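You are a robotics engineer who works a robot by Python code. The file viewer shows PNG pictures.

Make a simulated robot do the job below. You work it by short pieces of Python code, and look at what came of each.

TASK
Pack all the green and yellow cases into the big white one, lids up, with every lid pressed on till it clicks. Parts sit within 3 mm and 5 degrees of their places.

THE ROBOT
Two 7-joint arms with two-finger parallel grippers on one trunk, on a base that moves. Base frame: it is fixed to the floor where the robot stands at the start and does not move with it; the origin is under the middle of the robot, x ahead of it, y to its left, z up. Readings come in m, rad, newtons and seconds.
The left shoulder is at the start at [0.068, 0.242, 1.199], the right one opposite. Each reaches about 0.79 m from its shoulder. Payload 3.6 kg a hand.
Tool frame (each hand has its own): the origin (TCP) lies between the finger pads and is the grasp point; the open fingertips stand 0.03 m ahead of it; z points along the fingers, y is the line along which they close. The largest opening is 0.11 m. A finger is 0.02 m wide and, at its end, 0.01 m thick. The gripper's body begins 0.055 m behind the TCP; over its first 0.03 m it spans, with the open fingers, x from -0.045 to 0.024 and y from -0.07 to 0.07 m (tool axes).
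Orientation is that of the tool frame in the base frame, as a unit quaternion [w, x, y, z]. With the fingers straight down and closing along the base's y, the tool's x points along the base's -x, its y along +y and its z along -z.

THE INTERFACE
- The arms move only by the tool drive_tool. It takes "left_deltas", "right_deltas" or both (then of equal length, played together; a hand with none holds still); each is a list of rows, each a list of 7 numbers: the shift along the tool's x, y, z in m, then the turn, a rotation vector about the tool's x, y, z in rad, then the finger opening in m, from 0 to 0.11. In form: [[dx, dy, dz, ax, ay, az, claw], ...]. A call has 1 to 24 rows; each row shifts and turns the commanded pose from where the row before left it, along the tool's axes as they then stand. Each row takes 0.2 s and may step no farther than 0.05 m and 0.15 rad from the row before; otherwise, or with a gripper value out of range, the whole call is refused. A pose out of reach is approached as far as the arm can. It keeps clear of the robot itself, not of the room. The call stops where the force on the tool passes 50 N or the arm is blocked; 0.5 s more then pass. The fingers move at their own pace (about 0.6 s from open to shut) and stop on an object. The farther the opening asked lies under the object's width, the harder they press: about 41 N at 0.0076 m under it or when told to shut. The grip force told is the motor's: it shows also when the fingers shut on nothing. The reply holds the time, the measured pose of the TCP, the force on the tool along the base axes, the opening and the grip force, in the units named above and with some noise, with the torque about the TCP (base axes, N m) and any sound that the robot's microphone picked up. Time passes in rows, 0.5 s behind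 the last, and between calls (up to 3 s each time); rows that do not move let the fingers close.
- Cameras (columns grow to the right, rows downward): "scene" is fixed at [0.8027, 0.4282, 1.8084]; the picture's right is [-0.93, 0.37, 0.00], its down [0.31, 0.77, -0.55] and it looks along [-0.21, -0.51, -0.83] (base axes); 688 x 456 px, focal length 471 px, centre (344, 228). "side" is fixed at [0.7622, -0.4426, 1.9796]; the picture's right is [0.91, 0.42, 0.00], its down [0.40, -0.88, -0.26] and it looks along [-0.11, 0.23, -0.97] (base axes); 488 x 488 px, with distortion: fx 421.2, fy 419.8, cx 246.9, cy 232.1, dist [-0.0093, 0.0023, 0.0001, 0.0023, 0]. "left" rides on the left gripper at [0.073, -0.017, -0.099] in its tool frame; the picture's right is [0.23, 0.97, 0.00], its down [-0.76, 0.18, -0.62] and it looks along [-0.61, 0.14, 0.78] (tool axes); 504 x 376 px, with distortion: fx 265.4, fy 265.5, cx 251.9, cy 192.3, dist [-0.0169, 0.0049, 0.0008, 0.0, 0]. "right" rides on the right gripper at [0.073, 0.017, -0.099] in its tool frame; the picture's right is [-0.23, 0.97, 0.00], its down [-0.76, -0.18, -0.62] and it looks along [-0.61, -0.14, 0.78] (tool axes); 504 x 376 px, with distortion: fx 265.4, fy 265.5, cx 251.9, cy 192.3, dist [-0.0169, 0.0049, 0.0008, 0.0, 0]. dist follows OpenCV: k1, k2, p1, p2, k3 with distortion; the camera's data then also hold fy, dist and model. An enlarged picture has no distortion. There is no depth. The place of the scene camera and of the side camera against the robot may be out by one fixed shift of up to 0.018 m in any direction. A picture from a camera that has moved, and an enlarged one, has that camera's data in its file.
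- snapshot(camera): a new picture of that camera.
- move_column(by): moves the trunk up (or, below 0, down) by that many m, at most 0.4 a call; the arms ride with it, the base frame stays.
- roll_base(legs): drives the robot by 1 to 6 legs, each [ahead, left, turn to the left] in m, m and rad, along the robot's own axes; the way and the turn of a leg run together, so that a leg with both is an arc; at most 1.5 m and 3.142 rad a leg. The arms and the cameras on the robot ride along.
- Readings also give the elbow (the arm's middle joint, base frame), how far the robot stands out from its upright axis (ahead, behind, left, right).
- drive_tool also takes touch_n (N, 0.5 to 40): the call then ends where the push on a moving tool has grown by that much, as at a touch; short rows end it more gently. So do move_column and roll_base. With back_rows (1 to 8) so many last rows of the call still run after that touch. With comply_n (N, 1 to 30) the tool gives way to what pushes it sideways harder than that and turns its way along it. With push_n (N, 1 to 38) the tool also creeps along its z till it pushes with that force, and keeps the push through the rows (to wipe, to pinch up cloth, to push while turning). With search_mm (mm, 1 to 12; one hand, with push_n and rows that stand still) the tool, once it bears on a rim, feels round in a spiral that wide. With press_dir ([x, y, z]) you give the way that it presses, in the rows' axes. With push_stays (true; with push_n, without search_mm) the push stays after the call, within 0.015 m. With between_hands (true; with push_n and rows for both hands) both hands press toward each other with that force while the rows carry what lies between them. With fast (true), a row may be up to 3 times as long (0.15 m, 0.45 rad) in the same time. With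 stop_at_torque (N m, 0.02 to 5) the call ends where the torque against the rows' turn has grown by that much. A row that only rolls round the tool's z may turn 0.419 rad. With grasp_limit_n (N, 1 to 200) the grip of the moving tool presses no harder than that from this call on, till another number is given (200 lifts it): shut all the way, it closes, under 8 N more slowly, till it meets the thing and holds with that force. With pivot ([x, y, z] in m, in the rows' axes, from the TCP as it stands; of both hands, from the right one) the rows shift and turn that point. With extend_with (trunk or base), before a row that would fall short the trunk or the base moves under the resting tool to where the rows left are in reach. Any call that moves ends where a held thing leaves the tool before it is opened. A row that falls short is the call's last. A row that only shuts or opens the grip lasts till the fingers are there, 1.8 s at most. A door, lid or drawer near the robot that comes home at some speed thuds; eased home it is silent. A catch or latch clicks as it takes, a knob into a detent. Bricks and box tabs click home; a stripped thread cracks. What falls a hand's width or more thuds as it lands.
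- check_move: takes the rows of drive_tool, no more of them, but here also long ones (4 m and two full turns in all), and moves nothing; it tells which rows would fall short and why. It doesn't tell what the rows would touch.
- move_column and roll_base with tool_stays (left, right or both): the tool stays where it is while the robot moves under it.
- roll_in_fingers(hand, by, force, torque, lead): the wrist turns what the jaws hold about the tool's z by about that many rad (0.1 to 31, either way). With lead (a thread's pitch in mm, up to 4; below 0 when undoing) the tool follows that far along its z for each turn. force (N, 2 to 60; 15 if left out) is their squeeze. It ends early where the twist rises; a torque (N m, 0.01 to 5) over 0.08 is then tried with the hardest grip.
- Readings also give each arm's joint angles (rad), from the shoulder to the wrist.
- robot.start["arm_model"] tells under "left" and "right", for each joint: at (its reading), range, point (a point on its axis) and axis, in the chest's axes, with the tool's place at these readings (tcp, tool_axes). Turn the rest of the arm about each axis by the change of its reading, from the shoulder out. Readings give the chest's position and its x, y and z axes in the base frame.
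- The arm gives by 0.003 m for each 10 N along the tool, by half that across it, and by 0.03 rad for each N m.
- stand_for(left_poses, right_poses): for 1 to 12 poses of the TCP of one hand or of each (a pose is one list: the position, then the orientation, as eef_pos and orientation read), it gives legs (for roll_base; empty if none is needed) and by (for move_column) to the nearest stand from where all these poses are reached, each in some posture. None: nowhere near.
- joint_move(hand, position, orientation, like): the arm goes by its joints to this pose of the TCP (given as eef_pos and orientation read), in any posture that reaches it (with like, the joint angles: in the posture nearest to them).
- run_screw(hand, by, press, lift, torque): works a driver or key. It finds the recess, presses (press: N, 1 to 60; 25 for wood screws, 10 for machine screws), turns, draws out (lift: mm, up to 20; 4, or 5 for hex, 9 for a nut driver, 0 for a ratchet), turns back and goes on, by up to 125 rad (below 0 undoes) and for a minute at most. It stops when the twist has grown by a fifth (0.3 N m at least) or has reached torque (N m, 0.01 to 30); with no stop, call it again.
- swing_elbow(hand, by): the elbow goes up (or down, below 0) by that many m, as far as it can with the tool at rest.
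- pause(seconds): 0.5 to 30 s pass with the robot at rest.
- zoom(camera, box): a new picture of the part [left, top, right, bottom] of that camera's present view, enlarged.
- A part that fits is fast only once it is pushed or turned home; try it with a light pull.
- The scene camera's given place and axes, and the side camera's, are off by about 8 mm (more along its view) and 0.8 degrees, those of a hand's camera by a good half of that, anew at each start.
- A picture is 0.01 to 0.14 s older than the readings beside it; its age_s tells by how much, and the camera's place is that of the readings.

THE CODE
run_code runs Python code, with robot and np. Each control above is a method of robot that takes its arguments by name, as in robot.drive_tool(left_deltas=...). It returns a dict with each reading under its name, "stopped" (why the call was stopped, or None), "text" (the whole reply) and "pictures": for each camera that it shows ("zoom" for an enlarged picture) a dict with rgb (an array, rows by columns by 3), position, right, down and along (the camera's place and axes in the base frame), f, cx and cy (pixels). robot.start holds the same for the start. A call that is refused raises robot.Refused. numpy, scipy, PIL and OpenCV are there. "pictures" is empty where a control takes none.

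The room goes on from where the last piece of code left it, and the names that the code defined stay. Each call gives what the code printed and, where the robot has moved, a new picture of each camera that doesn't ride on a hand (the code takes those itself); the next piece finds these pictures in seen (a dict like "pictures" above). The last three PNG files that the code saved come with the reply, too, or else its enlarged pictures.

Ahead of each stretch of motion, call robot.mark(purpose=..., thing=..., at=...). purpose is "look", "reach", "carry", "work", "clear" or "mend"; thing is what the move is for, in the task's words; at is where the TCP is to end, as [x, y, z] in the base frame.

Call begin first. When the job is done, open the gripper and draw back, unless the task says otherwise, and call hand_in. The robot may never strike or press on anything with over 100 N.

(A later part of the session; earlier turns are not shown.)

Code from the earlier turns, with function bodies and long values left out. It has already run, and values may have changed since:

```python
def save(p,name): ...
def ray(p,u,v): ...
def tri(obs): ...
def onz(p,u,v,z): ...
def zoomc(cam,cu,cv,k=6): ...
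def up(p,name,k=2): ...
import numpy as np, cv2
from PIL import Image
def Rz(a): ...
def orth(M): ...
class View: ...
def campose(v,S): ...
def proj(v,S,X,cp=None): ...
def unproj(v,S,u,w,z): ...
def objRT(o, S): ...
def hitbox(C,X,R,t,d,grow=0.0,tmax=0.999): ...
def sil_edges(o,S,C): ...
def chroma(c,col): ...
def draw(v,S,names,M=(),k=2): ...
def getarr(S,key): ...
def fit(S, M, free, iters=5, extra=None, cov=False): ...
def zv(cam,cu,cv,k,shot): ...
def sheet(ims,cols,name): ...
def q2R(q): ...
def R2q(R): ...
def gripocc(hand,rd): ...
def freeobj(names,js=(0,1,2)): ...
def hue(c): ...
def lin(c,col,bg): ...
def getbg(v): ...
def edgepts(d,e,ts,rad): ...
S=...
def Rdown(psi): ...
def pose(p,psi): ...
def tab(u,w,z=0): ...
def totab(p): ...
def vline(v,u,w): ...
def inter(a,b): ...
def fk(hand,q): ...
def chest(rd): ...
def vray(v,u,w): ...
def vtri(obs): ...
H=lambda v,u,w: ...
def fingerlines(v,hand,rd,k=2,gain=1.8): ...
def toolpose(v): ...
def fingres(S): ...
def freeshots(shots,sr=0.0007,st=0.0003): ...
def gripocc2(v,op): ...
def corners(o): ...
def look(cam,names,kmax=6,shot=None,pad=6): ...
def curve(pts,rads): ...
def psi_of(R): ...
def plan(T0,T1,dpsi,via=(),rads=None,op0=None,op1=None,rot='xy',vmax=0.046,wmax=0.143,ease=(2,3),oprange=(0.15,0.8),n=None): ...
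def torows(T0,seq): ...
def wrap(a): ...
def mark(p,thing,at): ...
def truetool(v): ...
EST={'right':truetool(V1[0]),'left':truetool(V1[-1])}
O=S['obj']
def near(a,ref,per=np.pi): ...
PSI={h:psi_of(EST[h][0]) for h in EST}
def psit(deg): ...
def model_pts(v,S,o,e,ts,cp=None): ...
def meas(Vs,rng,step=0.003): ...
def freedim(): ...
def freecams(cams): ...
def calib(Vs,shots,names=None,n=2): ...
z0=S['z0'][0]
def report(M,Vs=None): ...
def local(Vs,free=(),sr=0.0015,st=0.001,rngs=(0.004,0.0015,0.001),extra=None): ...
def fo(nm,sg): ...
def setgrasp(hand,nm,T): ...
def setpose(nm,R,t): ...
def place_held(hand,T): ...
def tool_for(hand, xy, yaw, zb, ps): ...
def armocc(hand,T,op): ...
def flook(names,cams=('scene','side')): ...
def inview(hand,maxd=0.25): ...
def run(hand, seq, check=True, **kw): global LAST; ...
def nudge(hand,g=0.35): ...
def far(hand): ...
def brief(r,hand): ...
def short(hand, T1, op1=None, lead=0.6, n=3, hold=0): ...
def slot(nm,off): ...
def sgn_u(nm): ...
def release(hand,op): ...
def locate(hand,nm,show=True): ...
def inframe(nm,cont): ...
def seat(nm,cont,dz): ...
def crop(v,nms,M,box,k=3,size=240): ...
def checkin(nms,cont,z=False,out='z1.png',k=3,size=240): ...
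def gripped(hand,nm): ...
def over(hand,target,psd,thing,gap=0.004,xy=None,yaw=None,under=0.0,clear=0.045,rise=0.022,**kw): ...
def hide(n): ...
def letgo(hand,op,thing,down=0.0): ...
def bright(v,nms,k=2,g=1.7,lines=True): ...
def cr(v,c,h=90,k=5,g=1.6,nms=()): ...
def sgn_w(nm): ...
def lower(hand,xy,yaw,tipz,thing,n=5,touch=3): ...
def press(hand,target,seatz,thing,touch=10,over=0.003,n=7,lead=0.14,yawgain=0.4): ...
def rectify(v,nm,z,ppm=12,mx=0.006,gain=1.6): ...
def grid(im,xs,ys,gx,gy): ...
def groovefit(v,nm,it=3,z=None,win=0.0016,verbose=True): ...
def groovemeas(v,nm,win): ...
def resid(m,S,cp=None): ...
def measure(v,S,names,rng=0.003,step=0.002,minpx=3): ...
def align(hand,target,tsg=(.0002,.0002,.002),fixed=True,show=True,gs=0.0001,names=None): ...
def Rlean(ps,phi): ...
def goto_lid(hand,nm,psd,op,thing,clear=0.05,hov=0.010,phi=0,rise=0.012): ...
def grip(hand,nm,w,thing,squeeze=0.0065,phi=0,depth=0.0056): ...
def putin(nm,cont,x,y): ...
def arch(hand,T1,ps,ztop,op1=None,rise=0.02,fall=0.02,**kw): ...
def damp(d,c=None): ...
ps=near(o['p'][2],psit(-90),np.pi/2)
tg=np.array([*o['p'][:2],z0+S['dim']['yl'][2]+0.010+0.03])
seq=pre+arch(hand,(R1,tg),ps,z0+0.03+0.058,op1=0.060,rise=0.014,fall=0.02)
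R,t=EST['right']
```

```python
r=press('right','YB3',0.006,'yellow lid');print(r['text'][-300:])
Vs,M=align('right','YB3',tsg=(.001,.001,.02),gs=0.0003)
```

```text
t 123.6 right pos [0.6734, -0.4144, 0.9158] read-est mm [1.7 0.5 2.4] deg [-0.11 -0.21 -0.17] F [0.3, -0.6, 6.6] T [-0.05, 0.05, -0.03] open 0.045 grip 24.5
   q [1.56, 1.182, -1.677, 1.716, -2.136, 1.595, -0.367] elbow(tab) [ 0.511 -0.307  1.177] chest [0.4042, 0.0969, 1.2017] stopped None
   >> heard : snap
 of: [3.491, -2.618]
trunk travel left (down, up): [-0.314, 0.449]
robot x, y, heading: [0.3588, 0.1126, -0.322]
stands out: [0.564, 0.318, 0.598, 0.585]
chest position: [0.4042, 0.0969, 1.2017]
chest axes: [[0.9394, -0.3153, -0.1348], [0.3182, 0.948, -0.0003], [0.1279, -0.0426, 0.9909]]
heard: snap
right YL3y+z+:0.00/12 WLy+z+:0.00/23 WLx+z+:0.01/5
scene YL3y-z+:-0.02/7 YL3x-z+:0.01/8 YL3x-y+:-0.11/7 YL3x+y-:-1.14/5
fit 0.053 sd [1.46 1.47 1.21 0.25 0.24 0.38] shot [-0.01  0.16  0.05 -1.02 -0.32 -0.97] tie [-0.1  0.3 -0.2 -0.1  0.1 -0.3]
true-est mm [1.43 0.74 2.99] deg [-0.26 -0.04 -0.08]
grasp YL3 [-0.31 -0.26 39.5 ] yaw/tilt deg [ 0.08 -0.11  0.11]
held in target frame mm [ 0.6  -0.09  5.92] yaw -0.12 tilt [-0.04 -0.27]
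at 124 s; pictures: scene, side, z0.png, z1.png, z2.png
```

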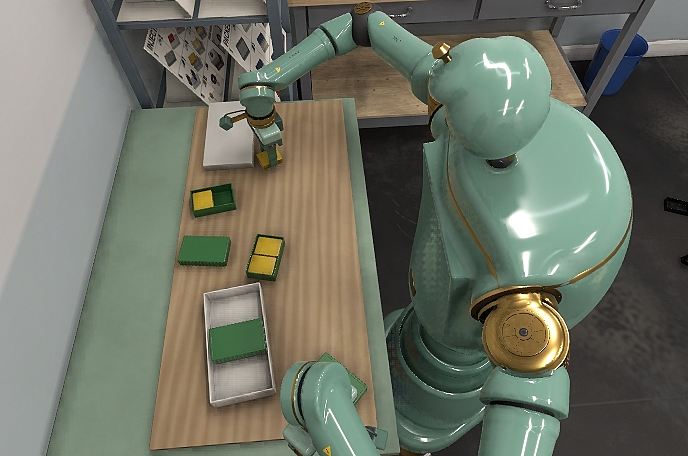

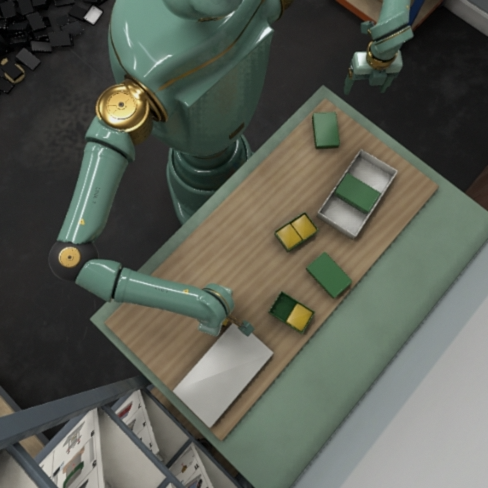

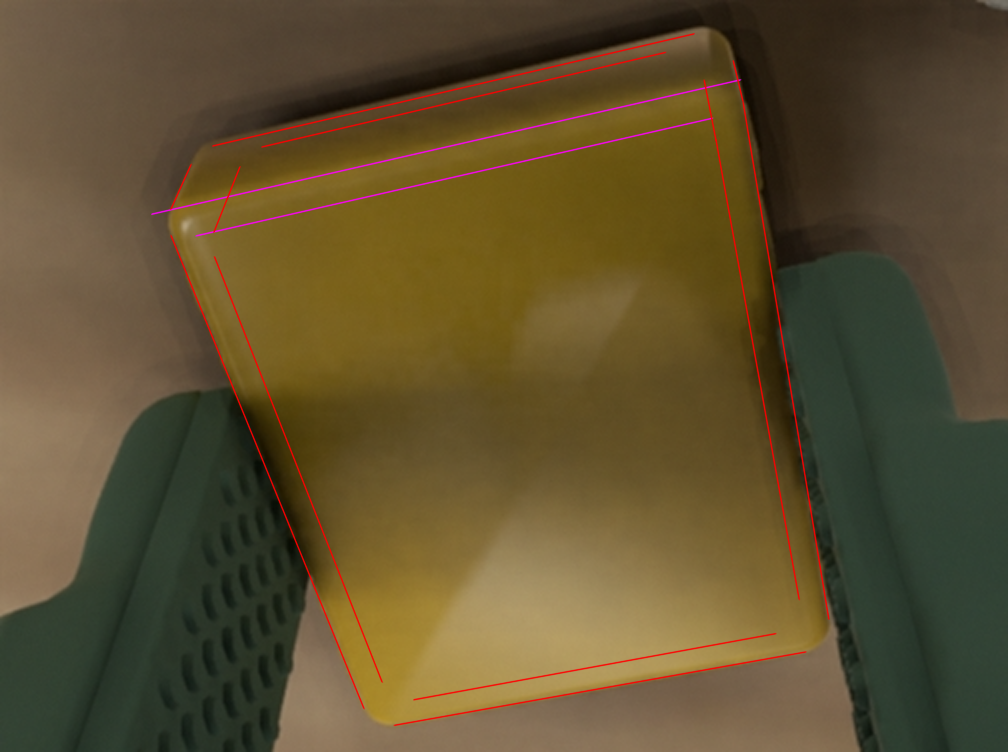

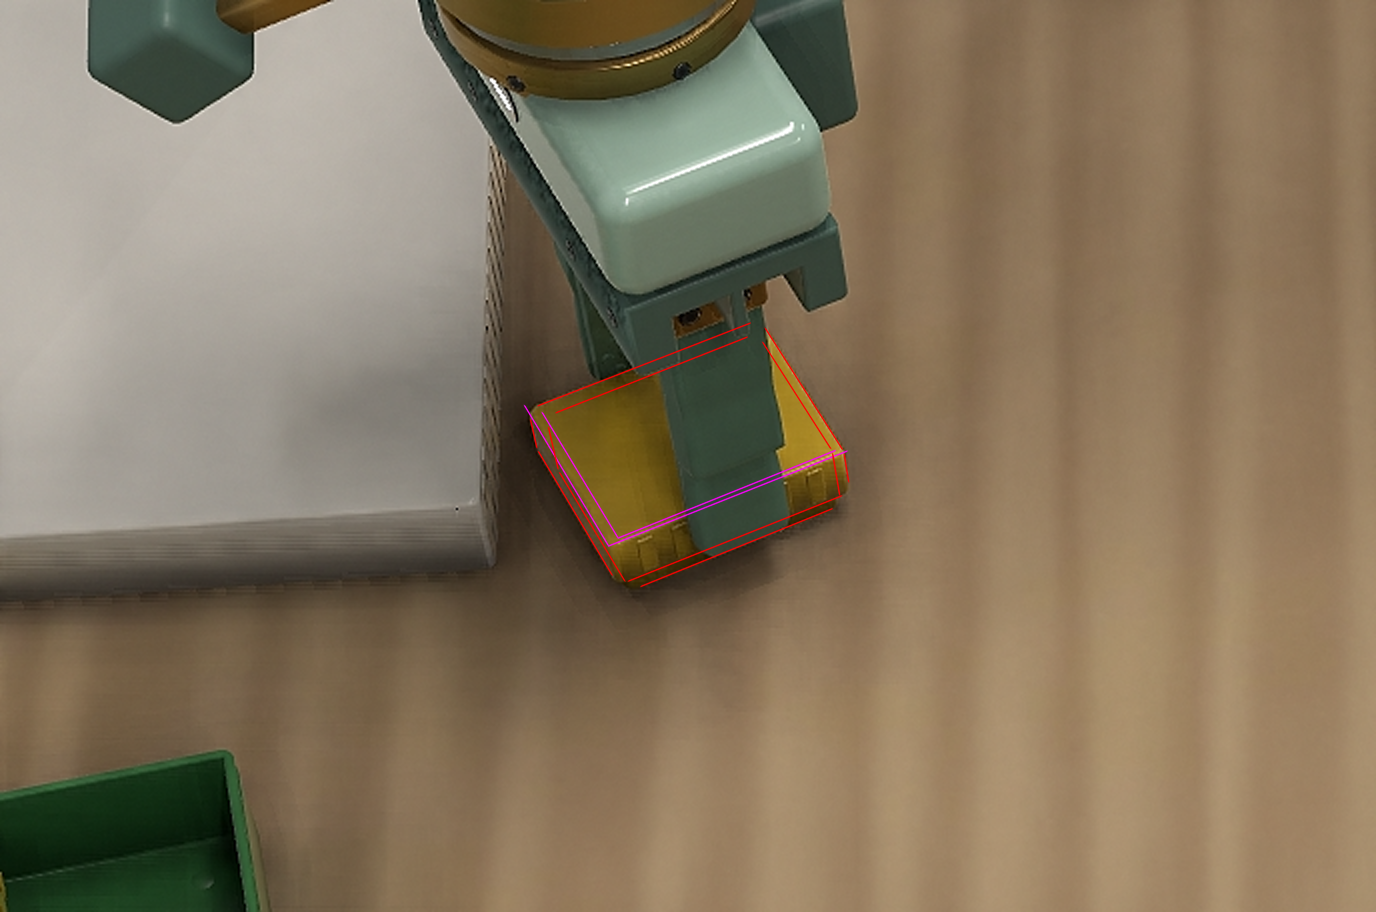

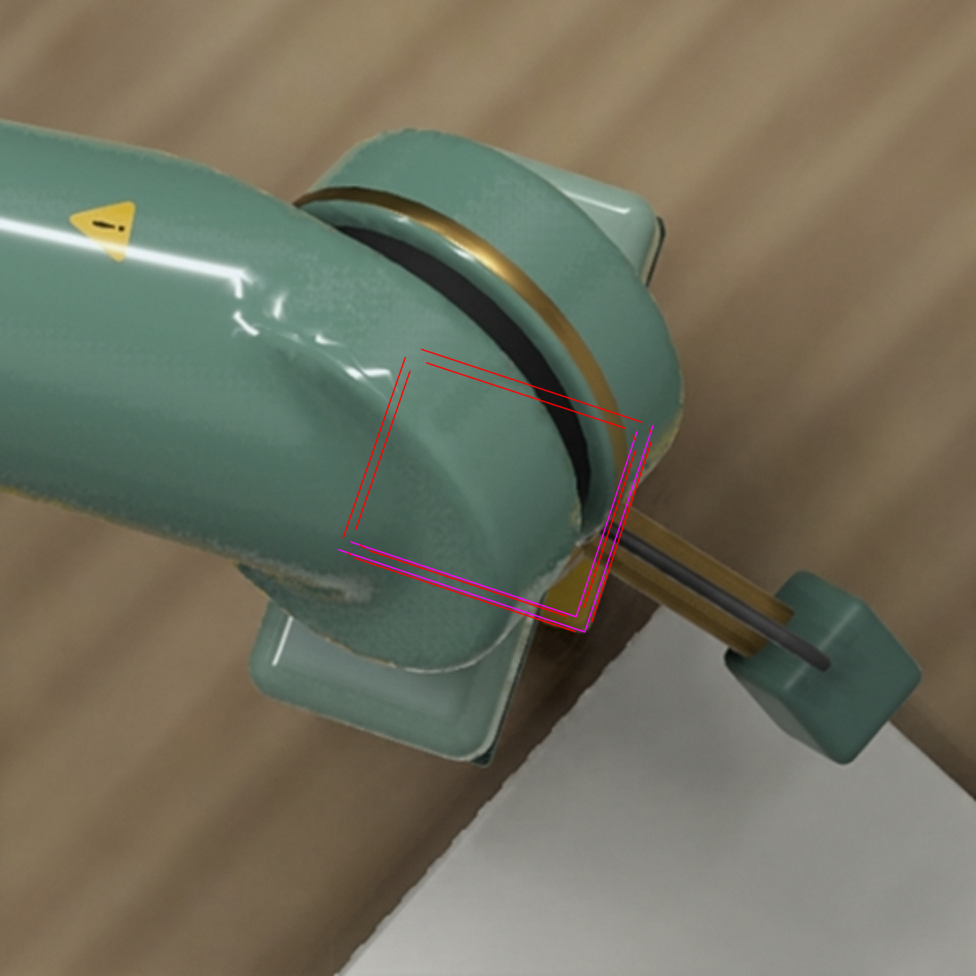

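```python
hide('YB3');nudge('right')
xy=slot('GB2',0.0236);yw=O['GB2']['p'][2]+np.pi/2
r=over('right','GB2',-80,'yellow case',gap=0.002,xy=xy,yaw=yw,under=0.0065,rise=0.026)
Vs,M=align('right','GB2',gs=0.0002)
```

```text
true-cmd mm [-0.75 -0.55  2.51] deg [-0.27 -0.25  0.02]
15
t 126.9 right pos [0.8189, -0.3305, 0.9479] read-est mm [ 0.9 -0.6 -0.8] deg [ 0.11 -0.07 -0.11] F [-1.0, -1.2, -0.1] T [-0.03, 0.0, 0.01] open 0.045 grip 24.4
   q [1.693, 0.679, -1.747, 1.307, -2.035, 1.66, -1.63] elbow(tab) [ 0.631 -0.208  1.188] chest [0.4047, 0.0957, 1.2008] stopped None
right YL3y+z+:-0.00/12 YL3x-z+:-0.03/22 WLx+z-:-0.22/15 GB2y-z-:0.05/40 GB2y+z+:-0.06/4 GB2x-z+:0.01/32 GB2x+z+:0.03/2 GB2x-y-:-0.06/14 GB2x+y-:-0.00/14 YL5y-z+:0.02/26 YL5x-z+:0.03/4
scene YL3x-z+:0.11/13 GB2y-z-:-0.07/40 GB2x-z+:0.07/32 GB2x+z-:-0.01/30 GB2x-y-:-0.14/14
side GB2x-z+:0.03/2
fit 0.06 sd [1.27 1.29 1.17 0.25 0.24 0.15] shot [ 0.82 -0.54  0.36  0.33 -0.82 -1.23] tie [ 0.4  0.3 -0.3  0.1  0.2 -0.3]
true-est mm [ 0.27 -0.72 -0.27] deg [ 0.13 -0.08 -0.18]
grasp YL3 [-0.24 -0.19 39.56] yaw/tilt deg [ 0.03 -0.15  0.09]
held in target frame mm [23.09  0.6  37.85] yaw -0.15 tilt [-0.07 -0.18]
at 127 s; pictures: scene, side, z0.png, z1.png, z2.png
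```

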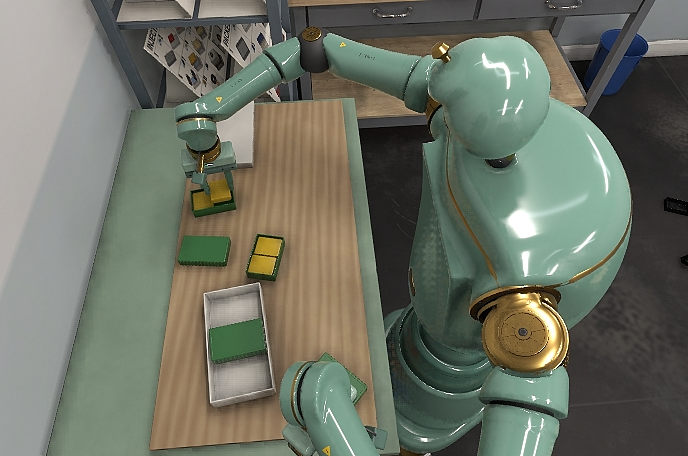

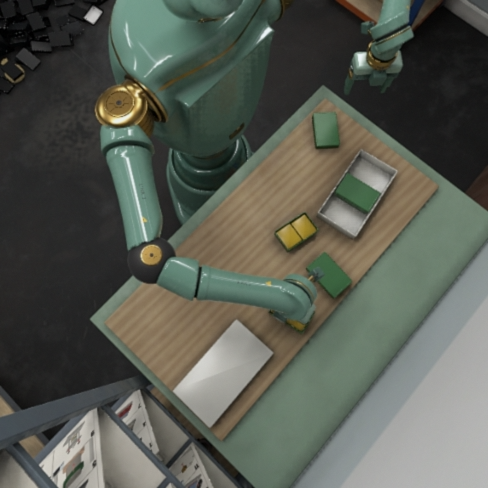

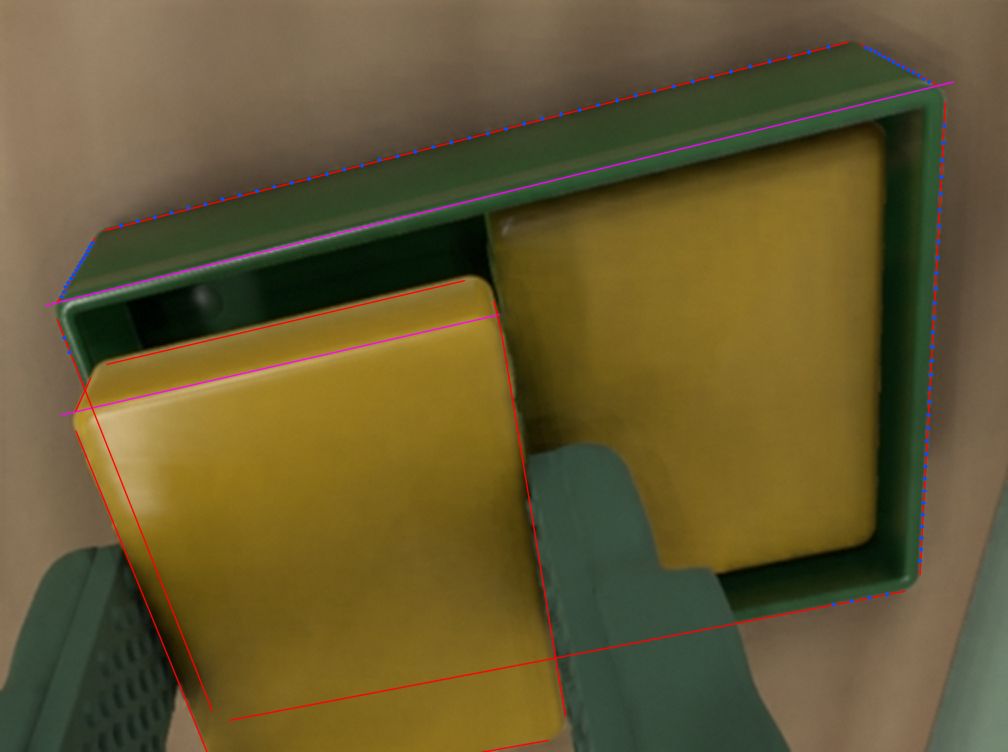

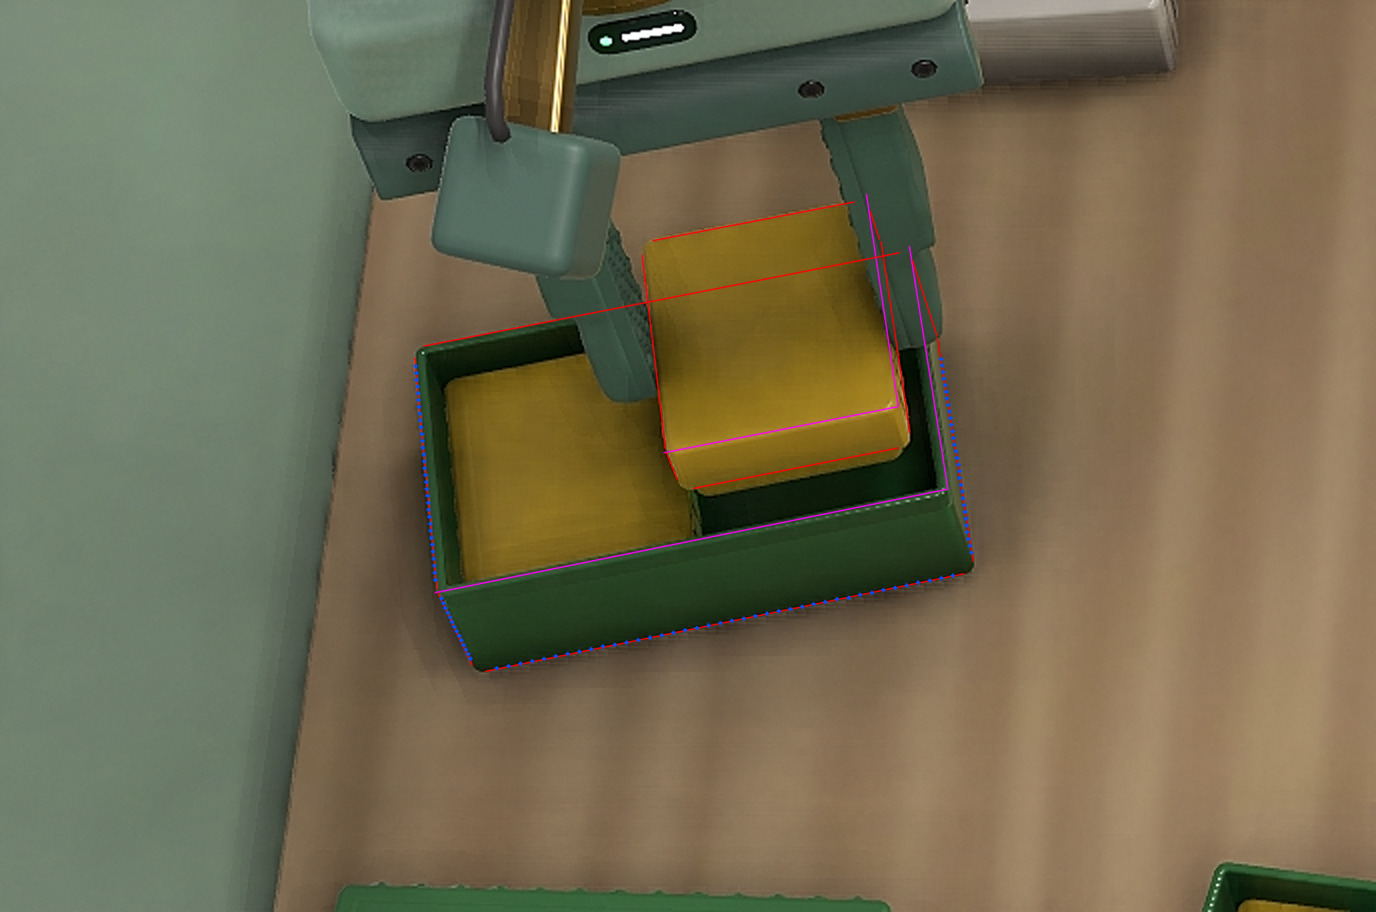

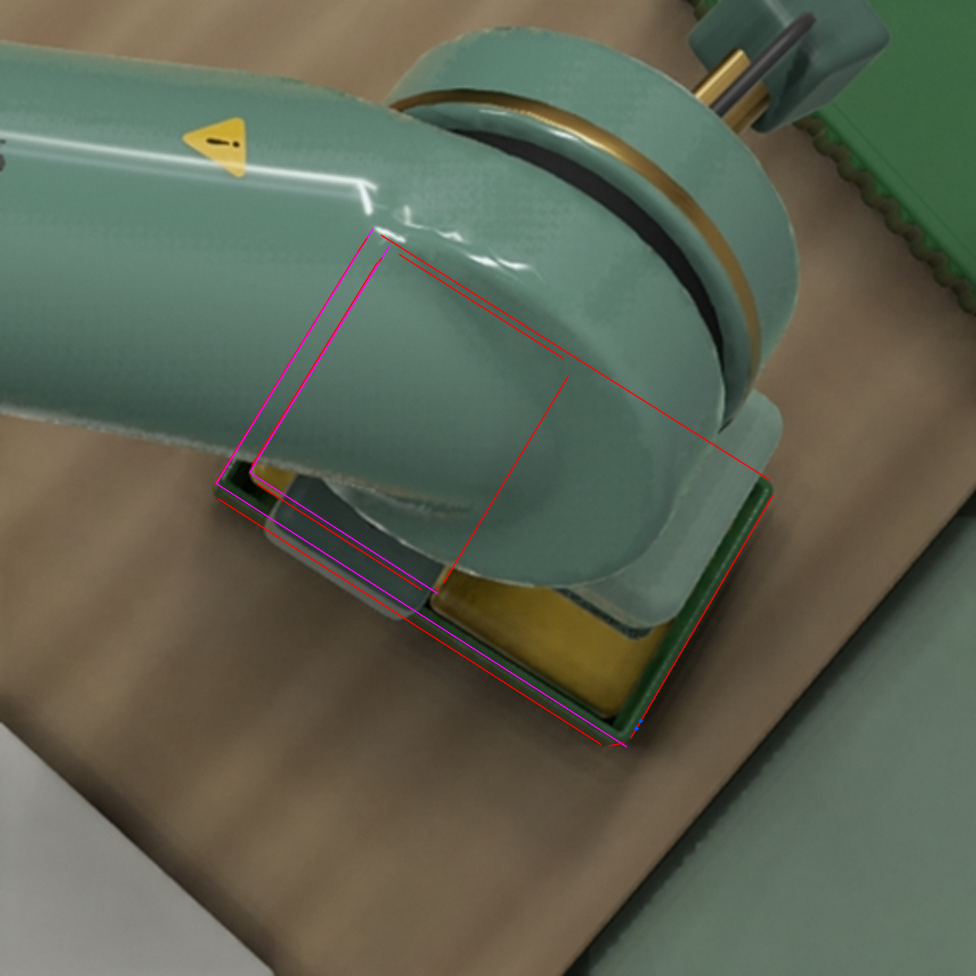

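```python
r=lower('right',slot('GB2',0.0235),O['GB2']['p'][2]+np.pi/2,z0+0.0298,'yellow case',n=5)
Vs,M=align('right','GB2',gs=0.0002,fixed=False)
R,t=EST['right'];print('tip',t[2]-0.03-z0)
```

```text
t 128.2 right pos [0.8181, -0.3302, 0.9297] read-est mm [-0.   0.2 -1.1] deg [-0.02  0.   -0.02] F [0.4, 0.1, 0.1] T [0.02, -0.03, -0.01] open 0.045 grip 24.9
   q [1.656, 0.672, -1.745, 1.292, -2.039, 1.623, -1.618] elbow(tab) [ 0.628 -0.204  1.18 ] chest [0.4048, 0.0958, 1.2007] stopped None
right YL3x-z+:0.01/22 WLx+z-:-0.12/12 GB2y-z-:0.04/40 GB2y+z+:-0.06/3 GB2x-z+:0.02/32 GB2x+z+:-0.00/11 GB2x-y-:-0.08/14 GB2x+y-:-0.02/14 YL5y-z+:0.01/26 YL5x-z+:0.00/3
fit 0.039 sd [1.29 1.27 1.21 0.25 0.25 0.14] shot [ 0.45 -0.64 -0.35 -0.85  0.55  0.7 ] tie [-0.1 -0.4  0.3 -0.  -0.1 -0. ]
true-est mm [ 0.26  0.17 -0.66] deg [-0.02 -0.03 -0.14]
grasp YL3 [-0.33 -0.19 39.49] yaw/tilt deg [ 0.03 -0.12  0.1 ]
held in target frame mm [23.03  0.32 19.65] yaw -0.19 tilt [-0.1  -0.14]
tip 0.02914452660019351
at 128 s; pictures: scene, side, z0.png
```

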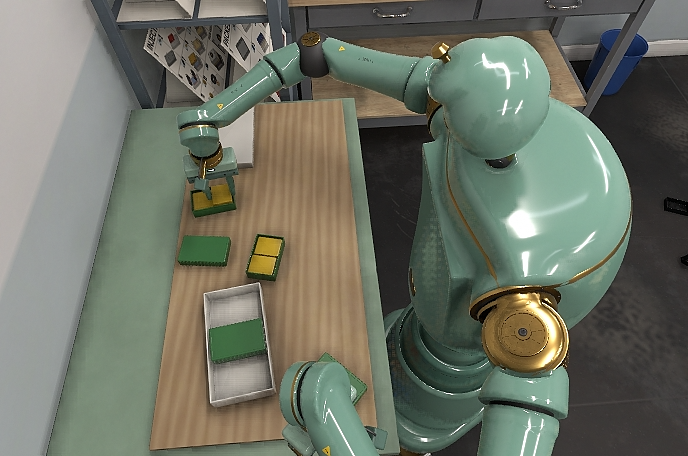

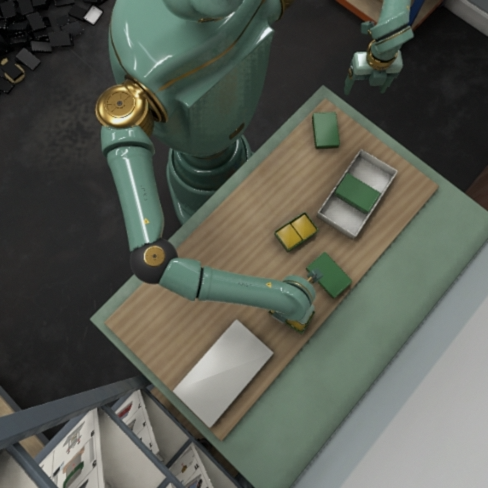

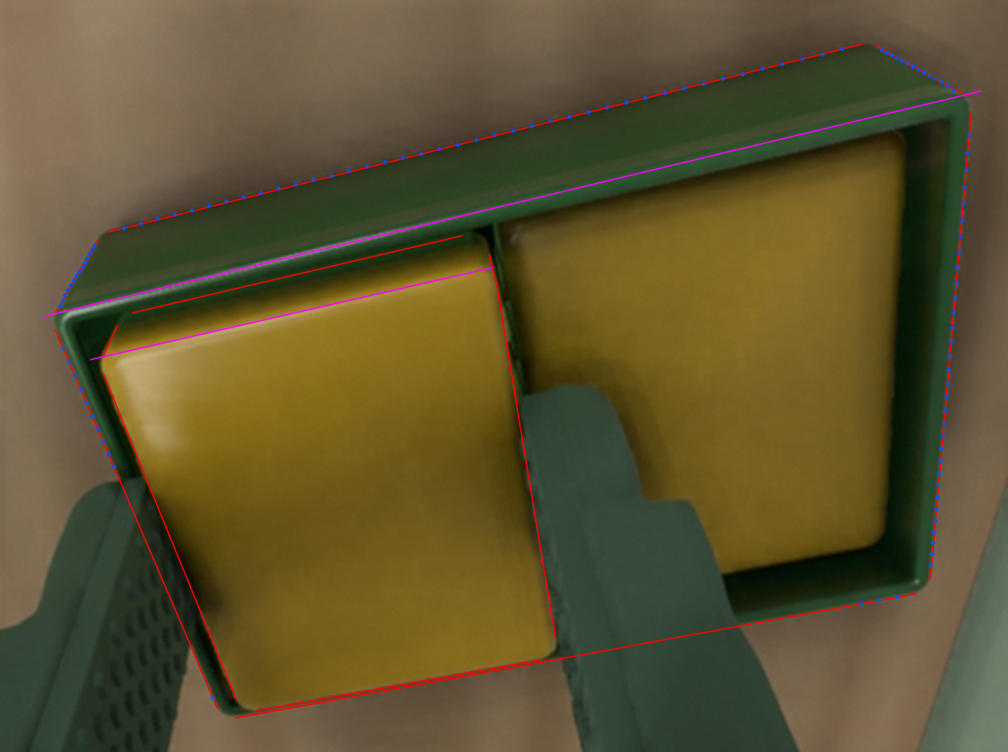

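```python
r=letgo('right',0.051,'yellow case',down=-0.0005)
seat('YL3','GB2',0.0087)
Vh=look('right',inview('right'));Va=Vh+flook(['GB2','YL5','YL3'])
M,e,sd=local(Va,fo('GB2',(.001,.001,.02))+fo('YL5',(.001,.001,.02))+fo('YL3',(.002,.002,.03)),rngs=(0.002,0.001));report(M);inframe('YL5','GB2');inframe('YL3','GB2')
print(totab(O['GB2']['p'][:2]),np.degrees(O['GB2']['p'][2])+17.6);EST['right']=truetool(Vh[0])
for i,v in enumerate([x for x in Va if x.names==['GB2']][:2]): Image.fromarray(draw(v,S,['GB2','YL5','YL3'],M,k=2)).save('z%d.png'%i)
```

```text
t 128.9 right pos [0.8181, -0.33, 0.9296] read-est mm [-0.3  0.2 -1. ] deg [-0.    0.03  0.11] F [0.5, 0.0, 0.4] T [0.02, 0.03, -0.01] open 0.0507 grip 0.1
   q [1.656, 0.67, -1.745, 1.292, -2.039, 1.623, -1.618] elbow(tab) [ 0.628 -0.204  1.18 ] chest [0.4047, 0.0958, 1.2008] stopped None
YL3y+z+:0.00/27 YL3x-z+:0.02/15 WLx+z-:-0.17/14 GB2y-z-:0.04/40 GB2y+z+:-0.13/22 GB2x-z+:-0.01/32 GB2x+z+:0.01/15 GB2x-y-:-0.06/14 GB2x+y-:-0.06/14 YL5y-z+:0.04/26 GB2y-z-:-0.10/40 GB2y+z+:0.07/12 GB2x-z+:0.07/32 GB2x+z-:-0.03/20 GB2x-y-:-0.17/14 YL5y-z+:-0.14/15 YL3x-z+:-0.07/13 GB2x-z+:0.11/2
YL5 in GB2 [-24.04  -0.06   8.7 ] yaw 0.08 tilt [0. 0.]
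YL3 in GB2 [23.2   0.02  8.7 ] yaw -0.12 tilt [0. 0.]
[ 0.9025 -0.0634  0.    ] 189.7200128375151
at 129 s; pictures: scene, side, z0.png, z1.png
```

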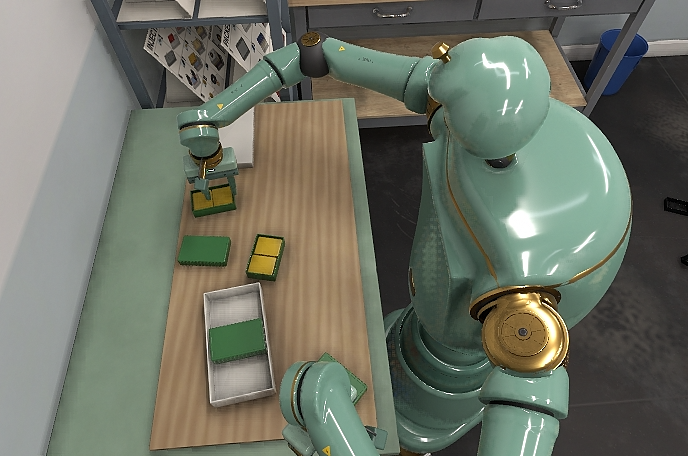

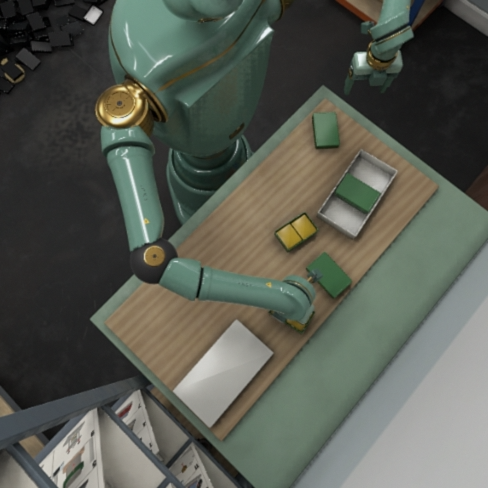

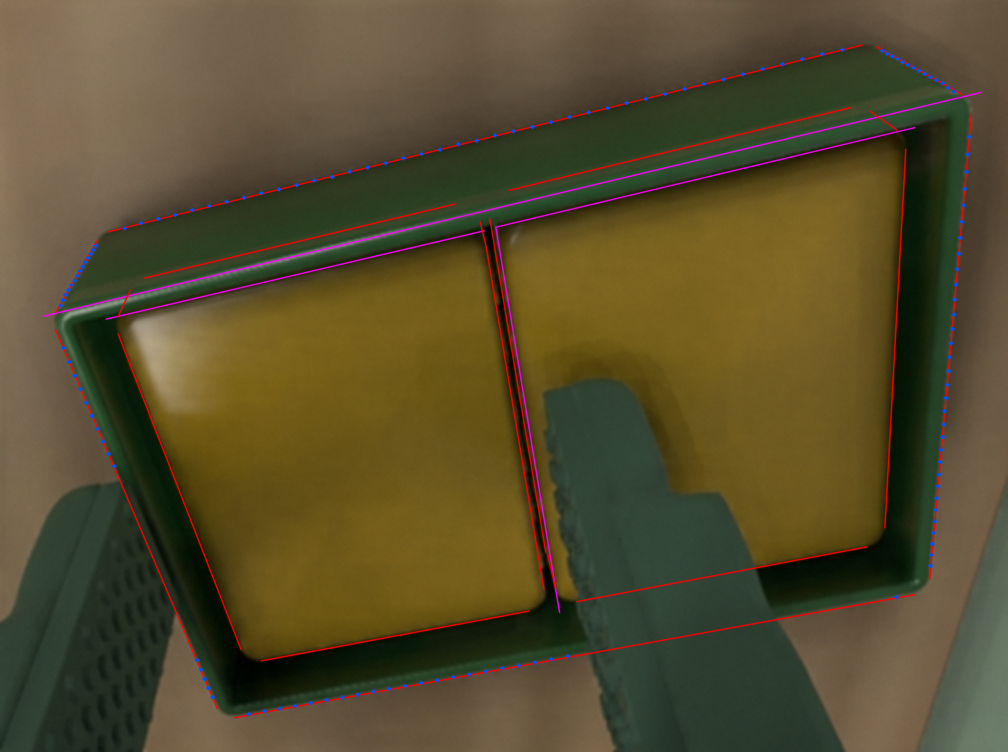

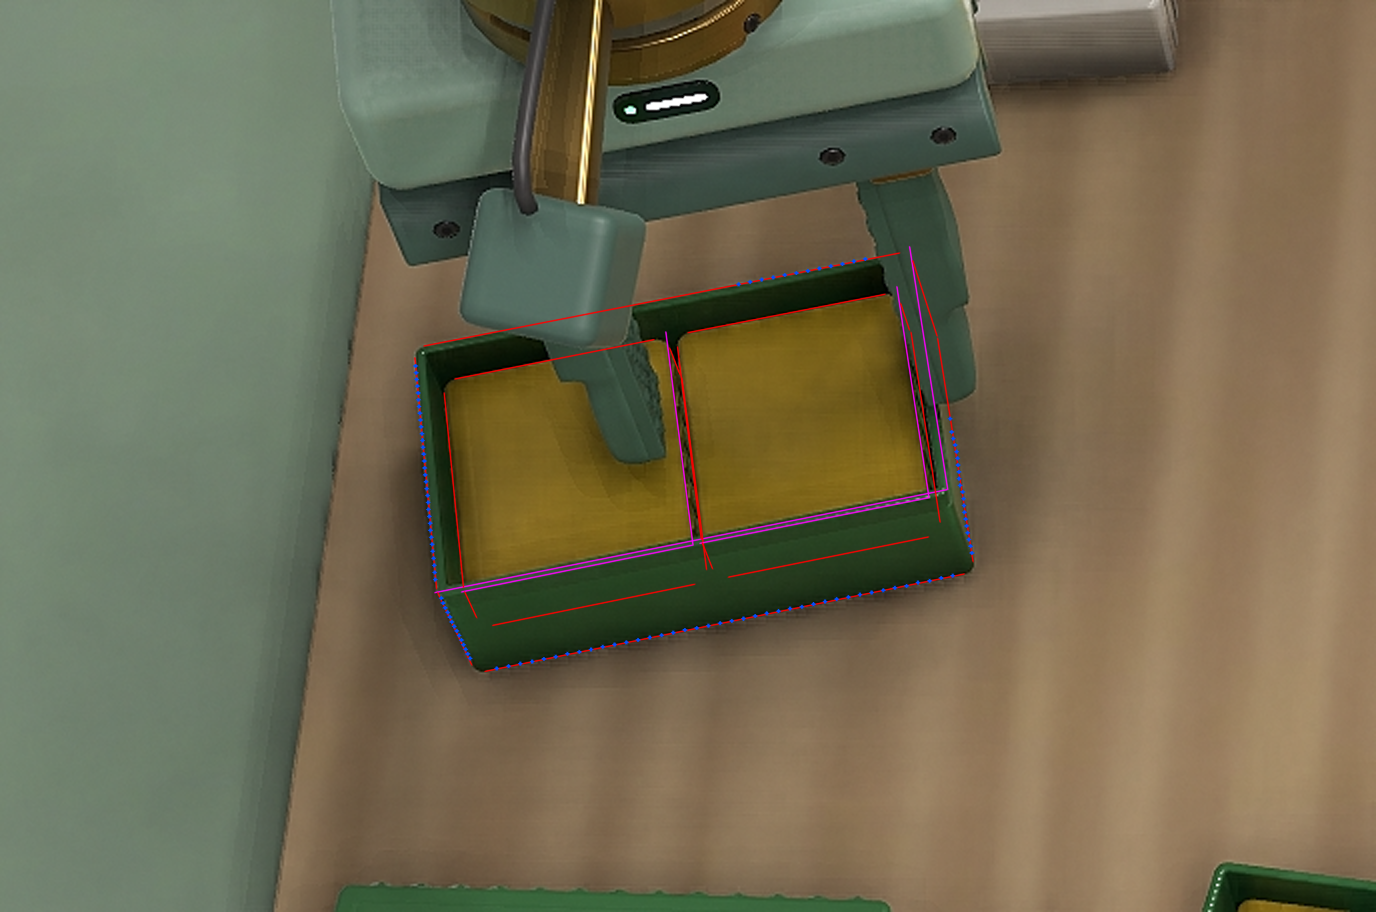

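```python
o=O['GL2'];ps=near(o['p'][2],psit(-187),np.pi/2);R1=Rdown(ps)
tg=np.array([*o['p'][:2],z0+0.0225+0.04]);E0=EST['right']
seq=arch('right',(R1,tg),ps,z0+0.095,op1=0.085,rise=0.012,fall=0.02)
chk=robot.check_move(right_deltas=torows(EST['right'],seq+[(R1,tg-[0,0,0.017],0.085)]))['text'];print(chk)
if 'every row is in reach' in chk:
    r=goto_lid('right','GL2',-187,0.085,'green lid')
    Vh,M=locate('right','GL2')
    R,t=EST['right'];print('tip-lid',((t+R[:,2]*0.03)[:2]-O['GL2']['p'][:2])*1e3,(t[2]-0.03-z0))
    checkin(['YL5','YL3'],'GB2')
```

```text
every row is in reach
19 every row is in reach
t 133.2 right pos [0.8937, -0.2032, 0.9331] read-est mm [ 0.8 -1.  -0.3] deg [ 0.22 -0.05 -0.25] F [-0.4, 0.0, 0.4] T [-0.01, -0.01, 0.01] open 0.0849 grip 0.1
   q [1.562, 0.271, -1.552, 0.99, -2.227, 1.777, 0.278] elbow(tab) [ 0.677 -0.087  1.155] chest [0.4047, 0.0958, 1.2008] stopped None
YL3y+z+:0.05/9 GB2y-z-:0.03/40 GB2x+z+:-0.03/9 GB2x+y-:-0.10/14 GB3y-z-:0.01/6 GL2x-z+:0.00/5 GL2x+z+:0.02/5 GL2y-z+:-0.17/8 GL2y+z+:0.21/7 WBy-z-:-0.08/5
fit 0.053 sd [1.03 1.31 0.92 0.28 0.29 0.23] shot [ 1.32 -0.8   0.62 -0.74 -0.26  0.45]
tip-lid [ 0.1145 -1.8111] 0.03368305374737113
GB2y-z-:-0.10/19 GB2x+z-:-0.04/32 GB2x+y+:-0.21/4 YL5y-z+:-0.00/27 YL5x+z+:-0.00/22 YL3y+z-:-0.00/27 YL3x+z+:-0.00/22 GB2y-z+:-0.10/40 GB2y+z-:-0.34/40 GB2x-z+:-0.02/32 GB2x+z-:0.21/32
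YL5 in GB2 [-23.7    0.31   8.7 ] yaw -0.18 tilt [0. 0.]
YL3 in GB2 [23.35  0.24  8.7 ] yaw -0.24 tilt [0. 0.]
[0.08 0.1  2.85 0.12 0.12 6.93 0.2  0.13 8.86]
at 133 s; pictures: scene, side, z0.png, z1.png
```

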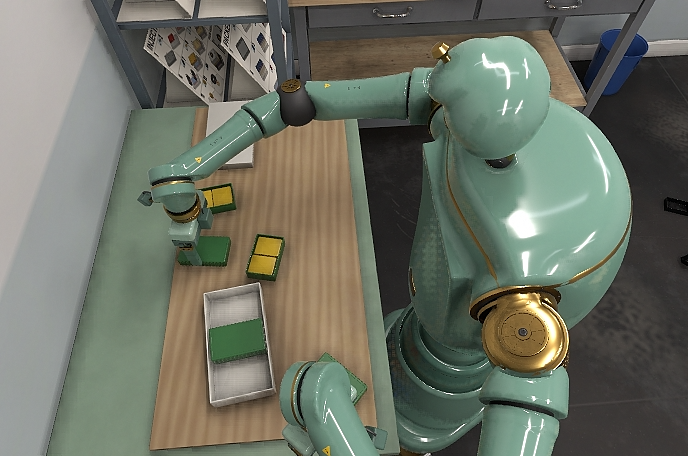

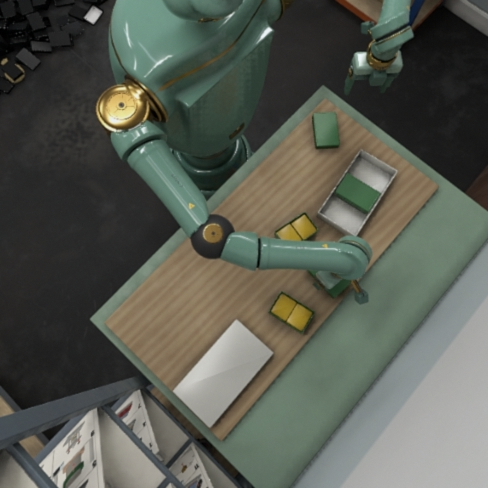

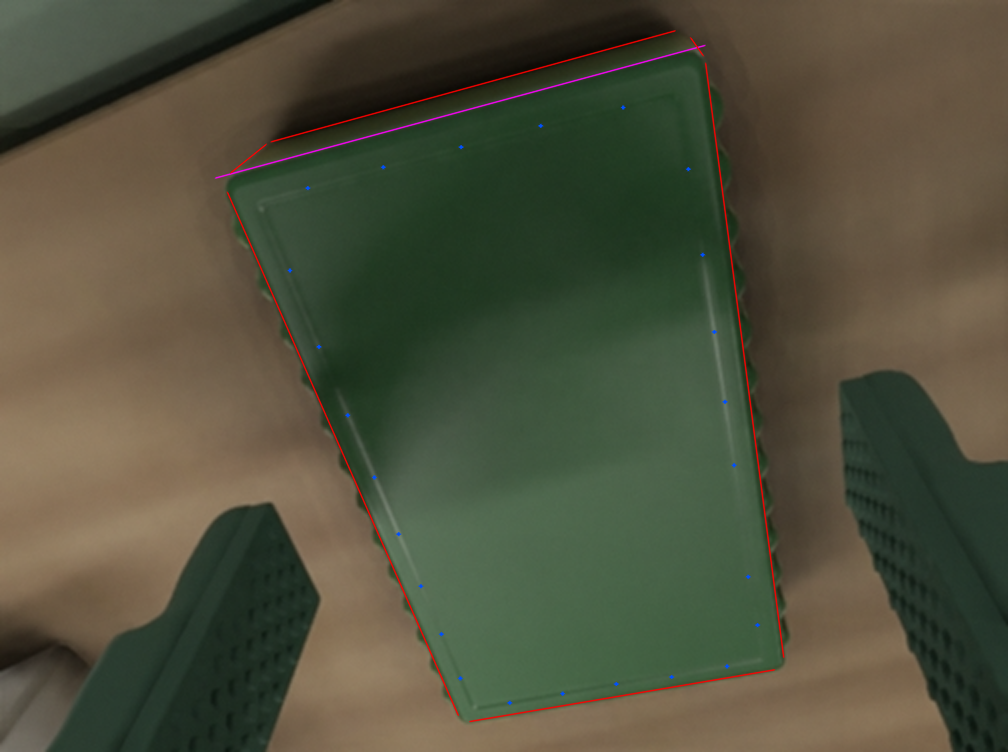

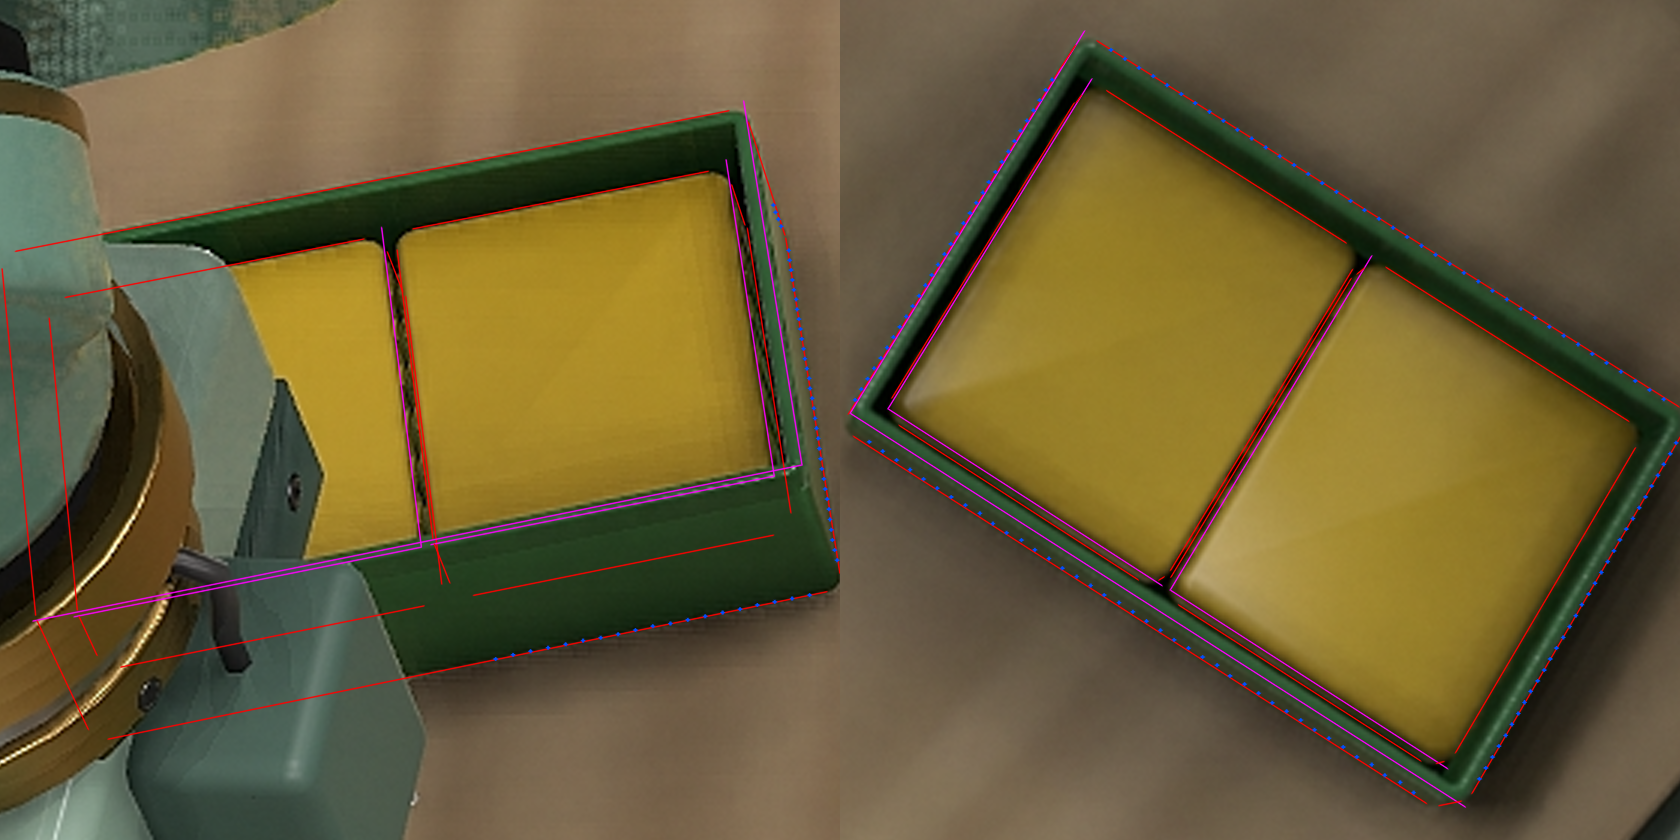

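```python
r=grip('right','GL2',0.0694,'green lid',squeeze=0.0075,depth=0.0054)
Vh=gripped('right','GL2')
```

```text
t 135.5 right pos [0.8912, -0.2017, 0.9164] read-est mm [-2.2  1.5 -1.6] deg [-0.22  0.31  0.05] F [0.15, 0.2, 0.36] T [-0.05, -0.01, 0.03] open 0.069 grip 40.1
   q [1.531, 0.264, -1.555, 0.981, -2.231, 1.745, 0.288] elbow(tab) [ 0.677 -0.086  1.144] chest [0.4047, 0.0959, 1.2008] stopped None
YL3y+z+:0.04/2 GB2y-z-:0.05/40 GB2x+z+:-0.04/2 GB2x+y-:-0.06/14 GL2x-z+:-0.00/5 GL2x+z+:0.07/4 GL2y-z+:-0.08/8 GL2y+z+:0.03/7 WBy-z-:0.04/7
fit 0.058 sd [1.21 1.32 0.98 0.3  0.33 0.23] shot [ 0.12 -0.54  0.52 -0.5  -0.14 -0.56]
grasp GL2 [ 1.09  0.   45.87] yaw/tilt deg [ 0.29 -0.04 -0.13]
true-cmd mm [-0.75 -0.5   0.03] deg [ 0.14 -0.02 -0.16]
at 136 s; pictures: scene, side, z0.png
```

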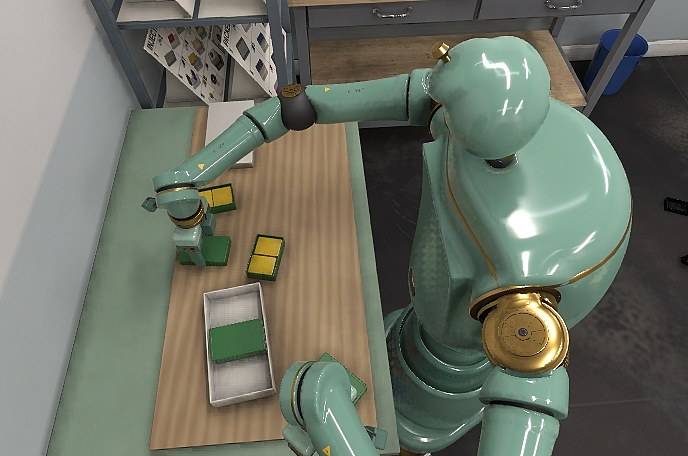

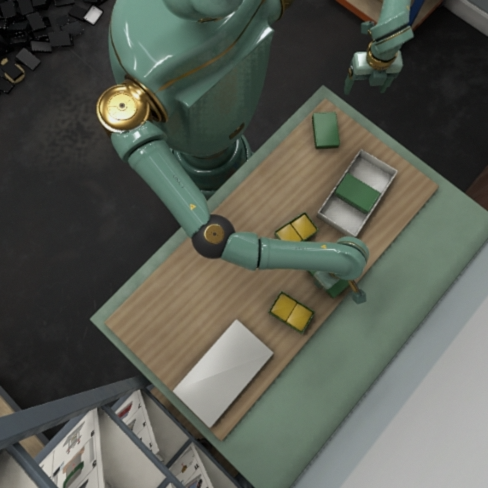

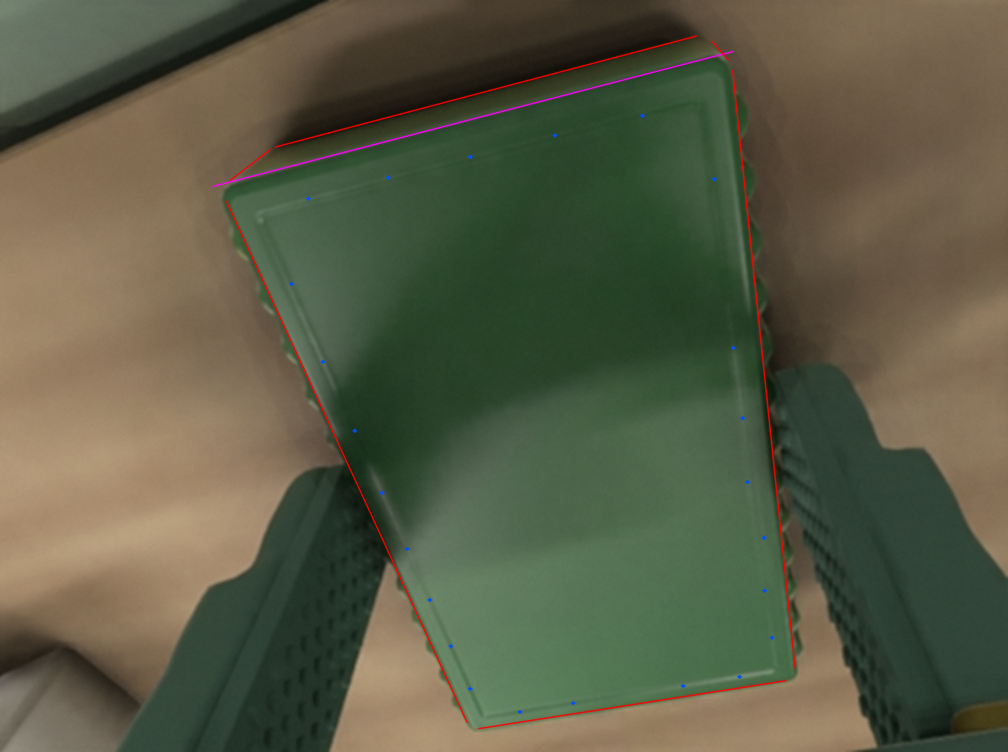

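```python
hide('YL5');hide('YL3')
r=over('right','GB2',-170,'green lid',gap=0.004,rise=0.036)
Vs,M=align('right','GB2',gs=0.0002)
```

```text
10
t 137.8 right pos [0.8388, -0.333, 0.9474] read-est mm [-1.3  0.3 -3.1] deg [-0.02  0.08 -0.33] F [0.5, 0.0, -1.2] T [0.0, 0.05, -0.02] open 0.069 grip 40.6
   q [1.602, 0.609, -1.585, 1.166, -2.168, 1.772, -0.176] elbow(tab) [ 0.639 -0.186  1.166] chest [0.4047, 0.0957, 1.2007] stopped None
right WLy-z-:-0.03/7 GB2x-z-:0.03/32 GB2x-y-:-0.10/4 GB3y-z-:-0.11/25 GB3x+z+:-0.03/24 GB3x+y-:0.13/12 GL2x-z+:0.04/5 GL2x+z+:-0.05/5 GL2y-z+:0.00/8 GL2y+z+:-0.07/8 YL6y-z+:0.01/23
scene GL2y+z+:0.46/3 GL2x-z+:0.23/25 GL2x+z-:0.08/33 GL2x-y-:-0.02/11 GL2x+y+:-0.20/11 GL2x-z+:-0.02/1 GL2x+z+:0.07/5 GL2y-z+:0.05/5 GL2y+z+:-0.07/2 GB2y-z-:-0.03/40 GB2x+z-:-0.16/9 GB2x-y-:-0.11/14
fit 0.059 sd [1.1  1.24 0.68 0.19 0.31 0.27] shot [-0.56 -0.21  1.52 -0.5   0.53 -0.67] tie [-1.3  0.2 -0.1 -0.3 -0.2 -1. ]
true-est mm [-1.51 -0.13 -2.48] deg [-0.04  0.12 -0.32]
grasp GL2 [ 0.84  0.01 45.88] yaw/tilt deg [ 0.12 -0.08 -0.18]
held in target frame mm [ 1.7   0.26 31.2 ] yaw -0.14 tilt [ 0.1  -0.07]
at 138 s; pictures: scene, side, z0.png, z1.png, z2.png
```

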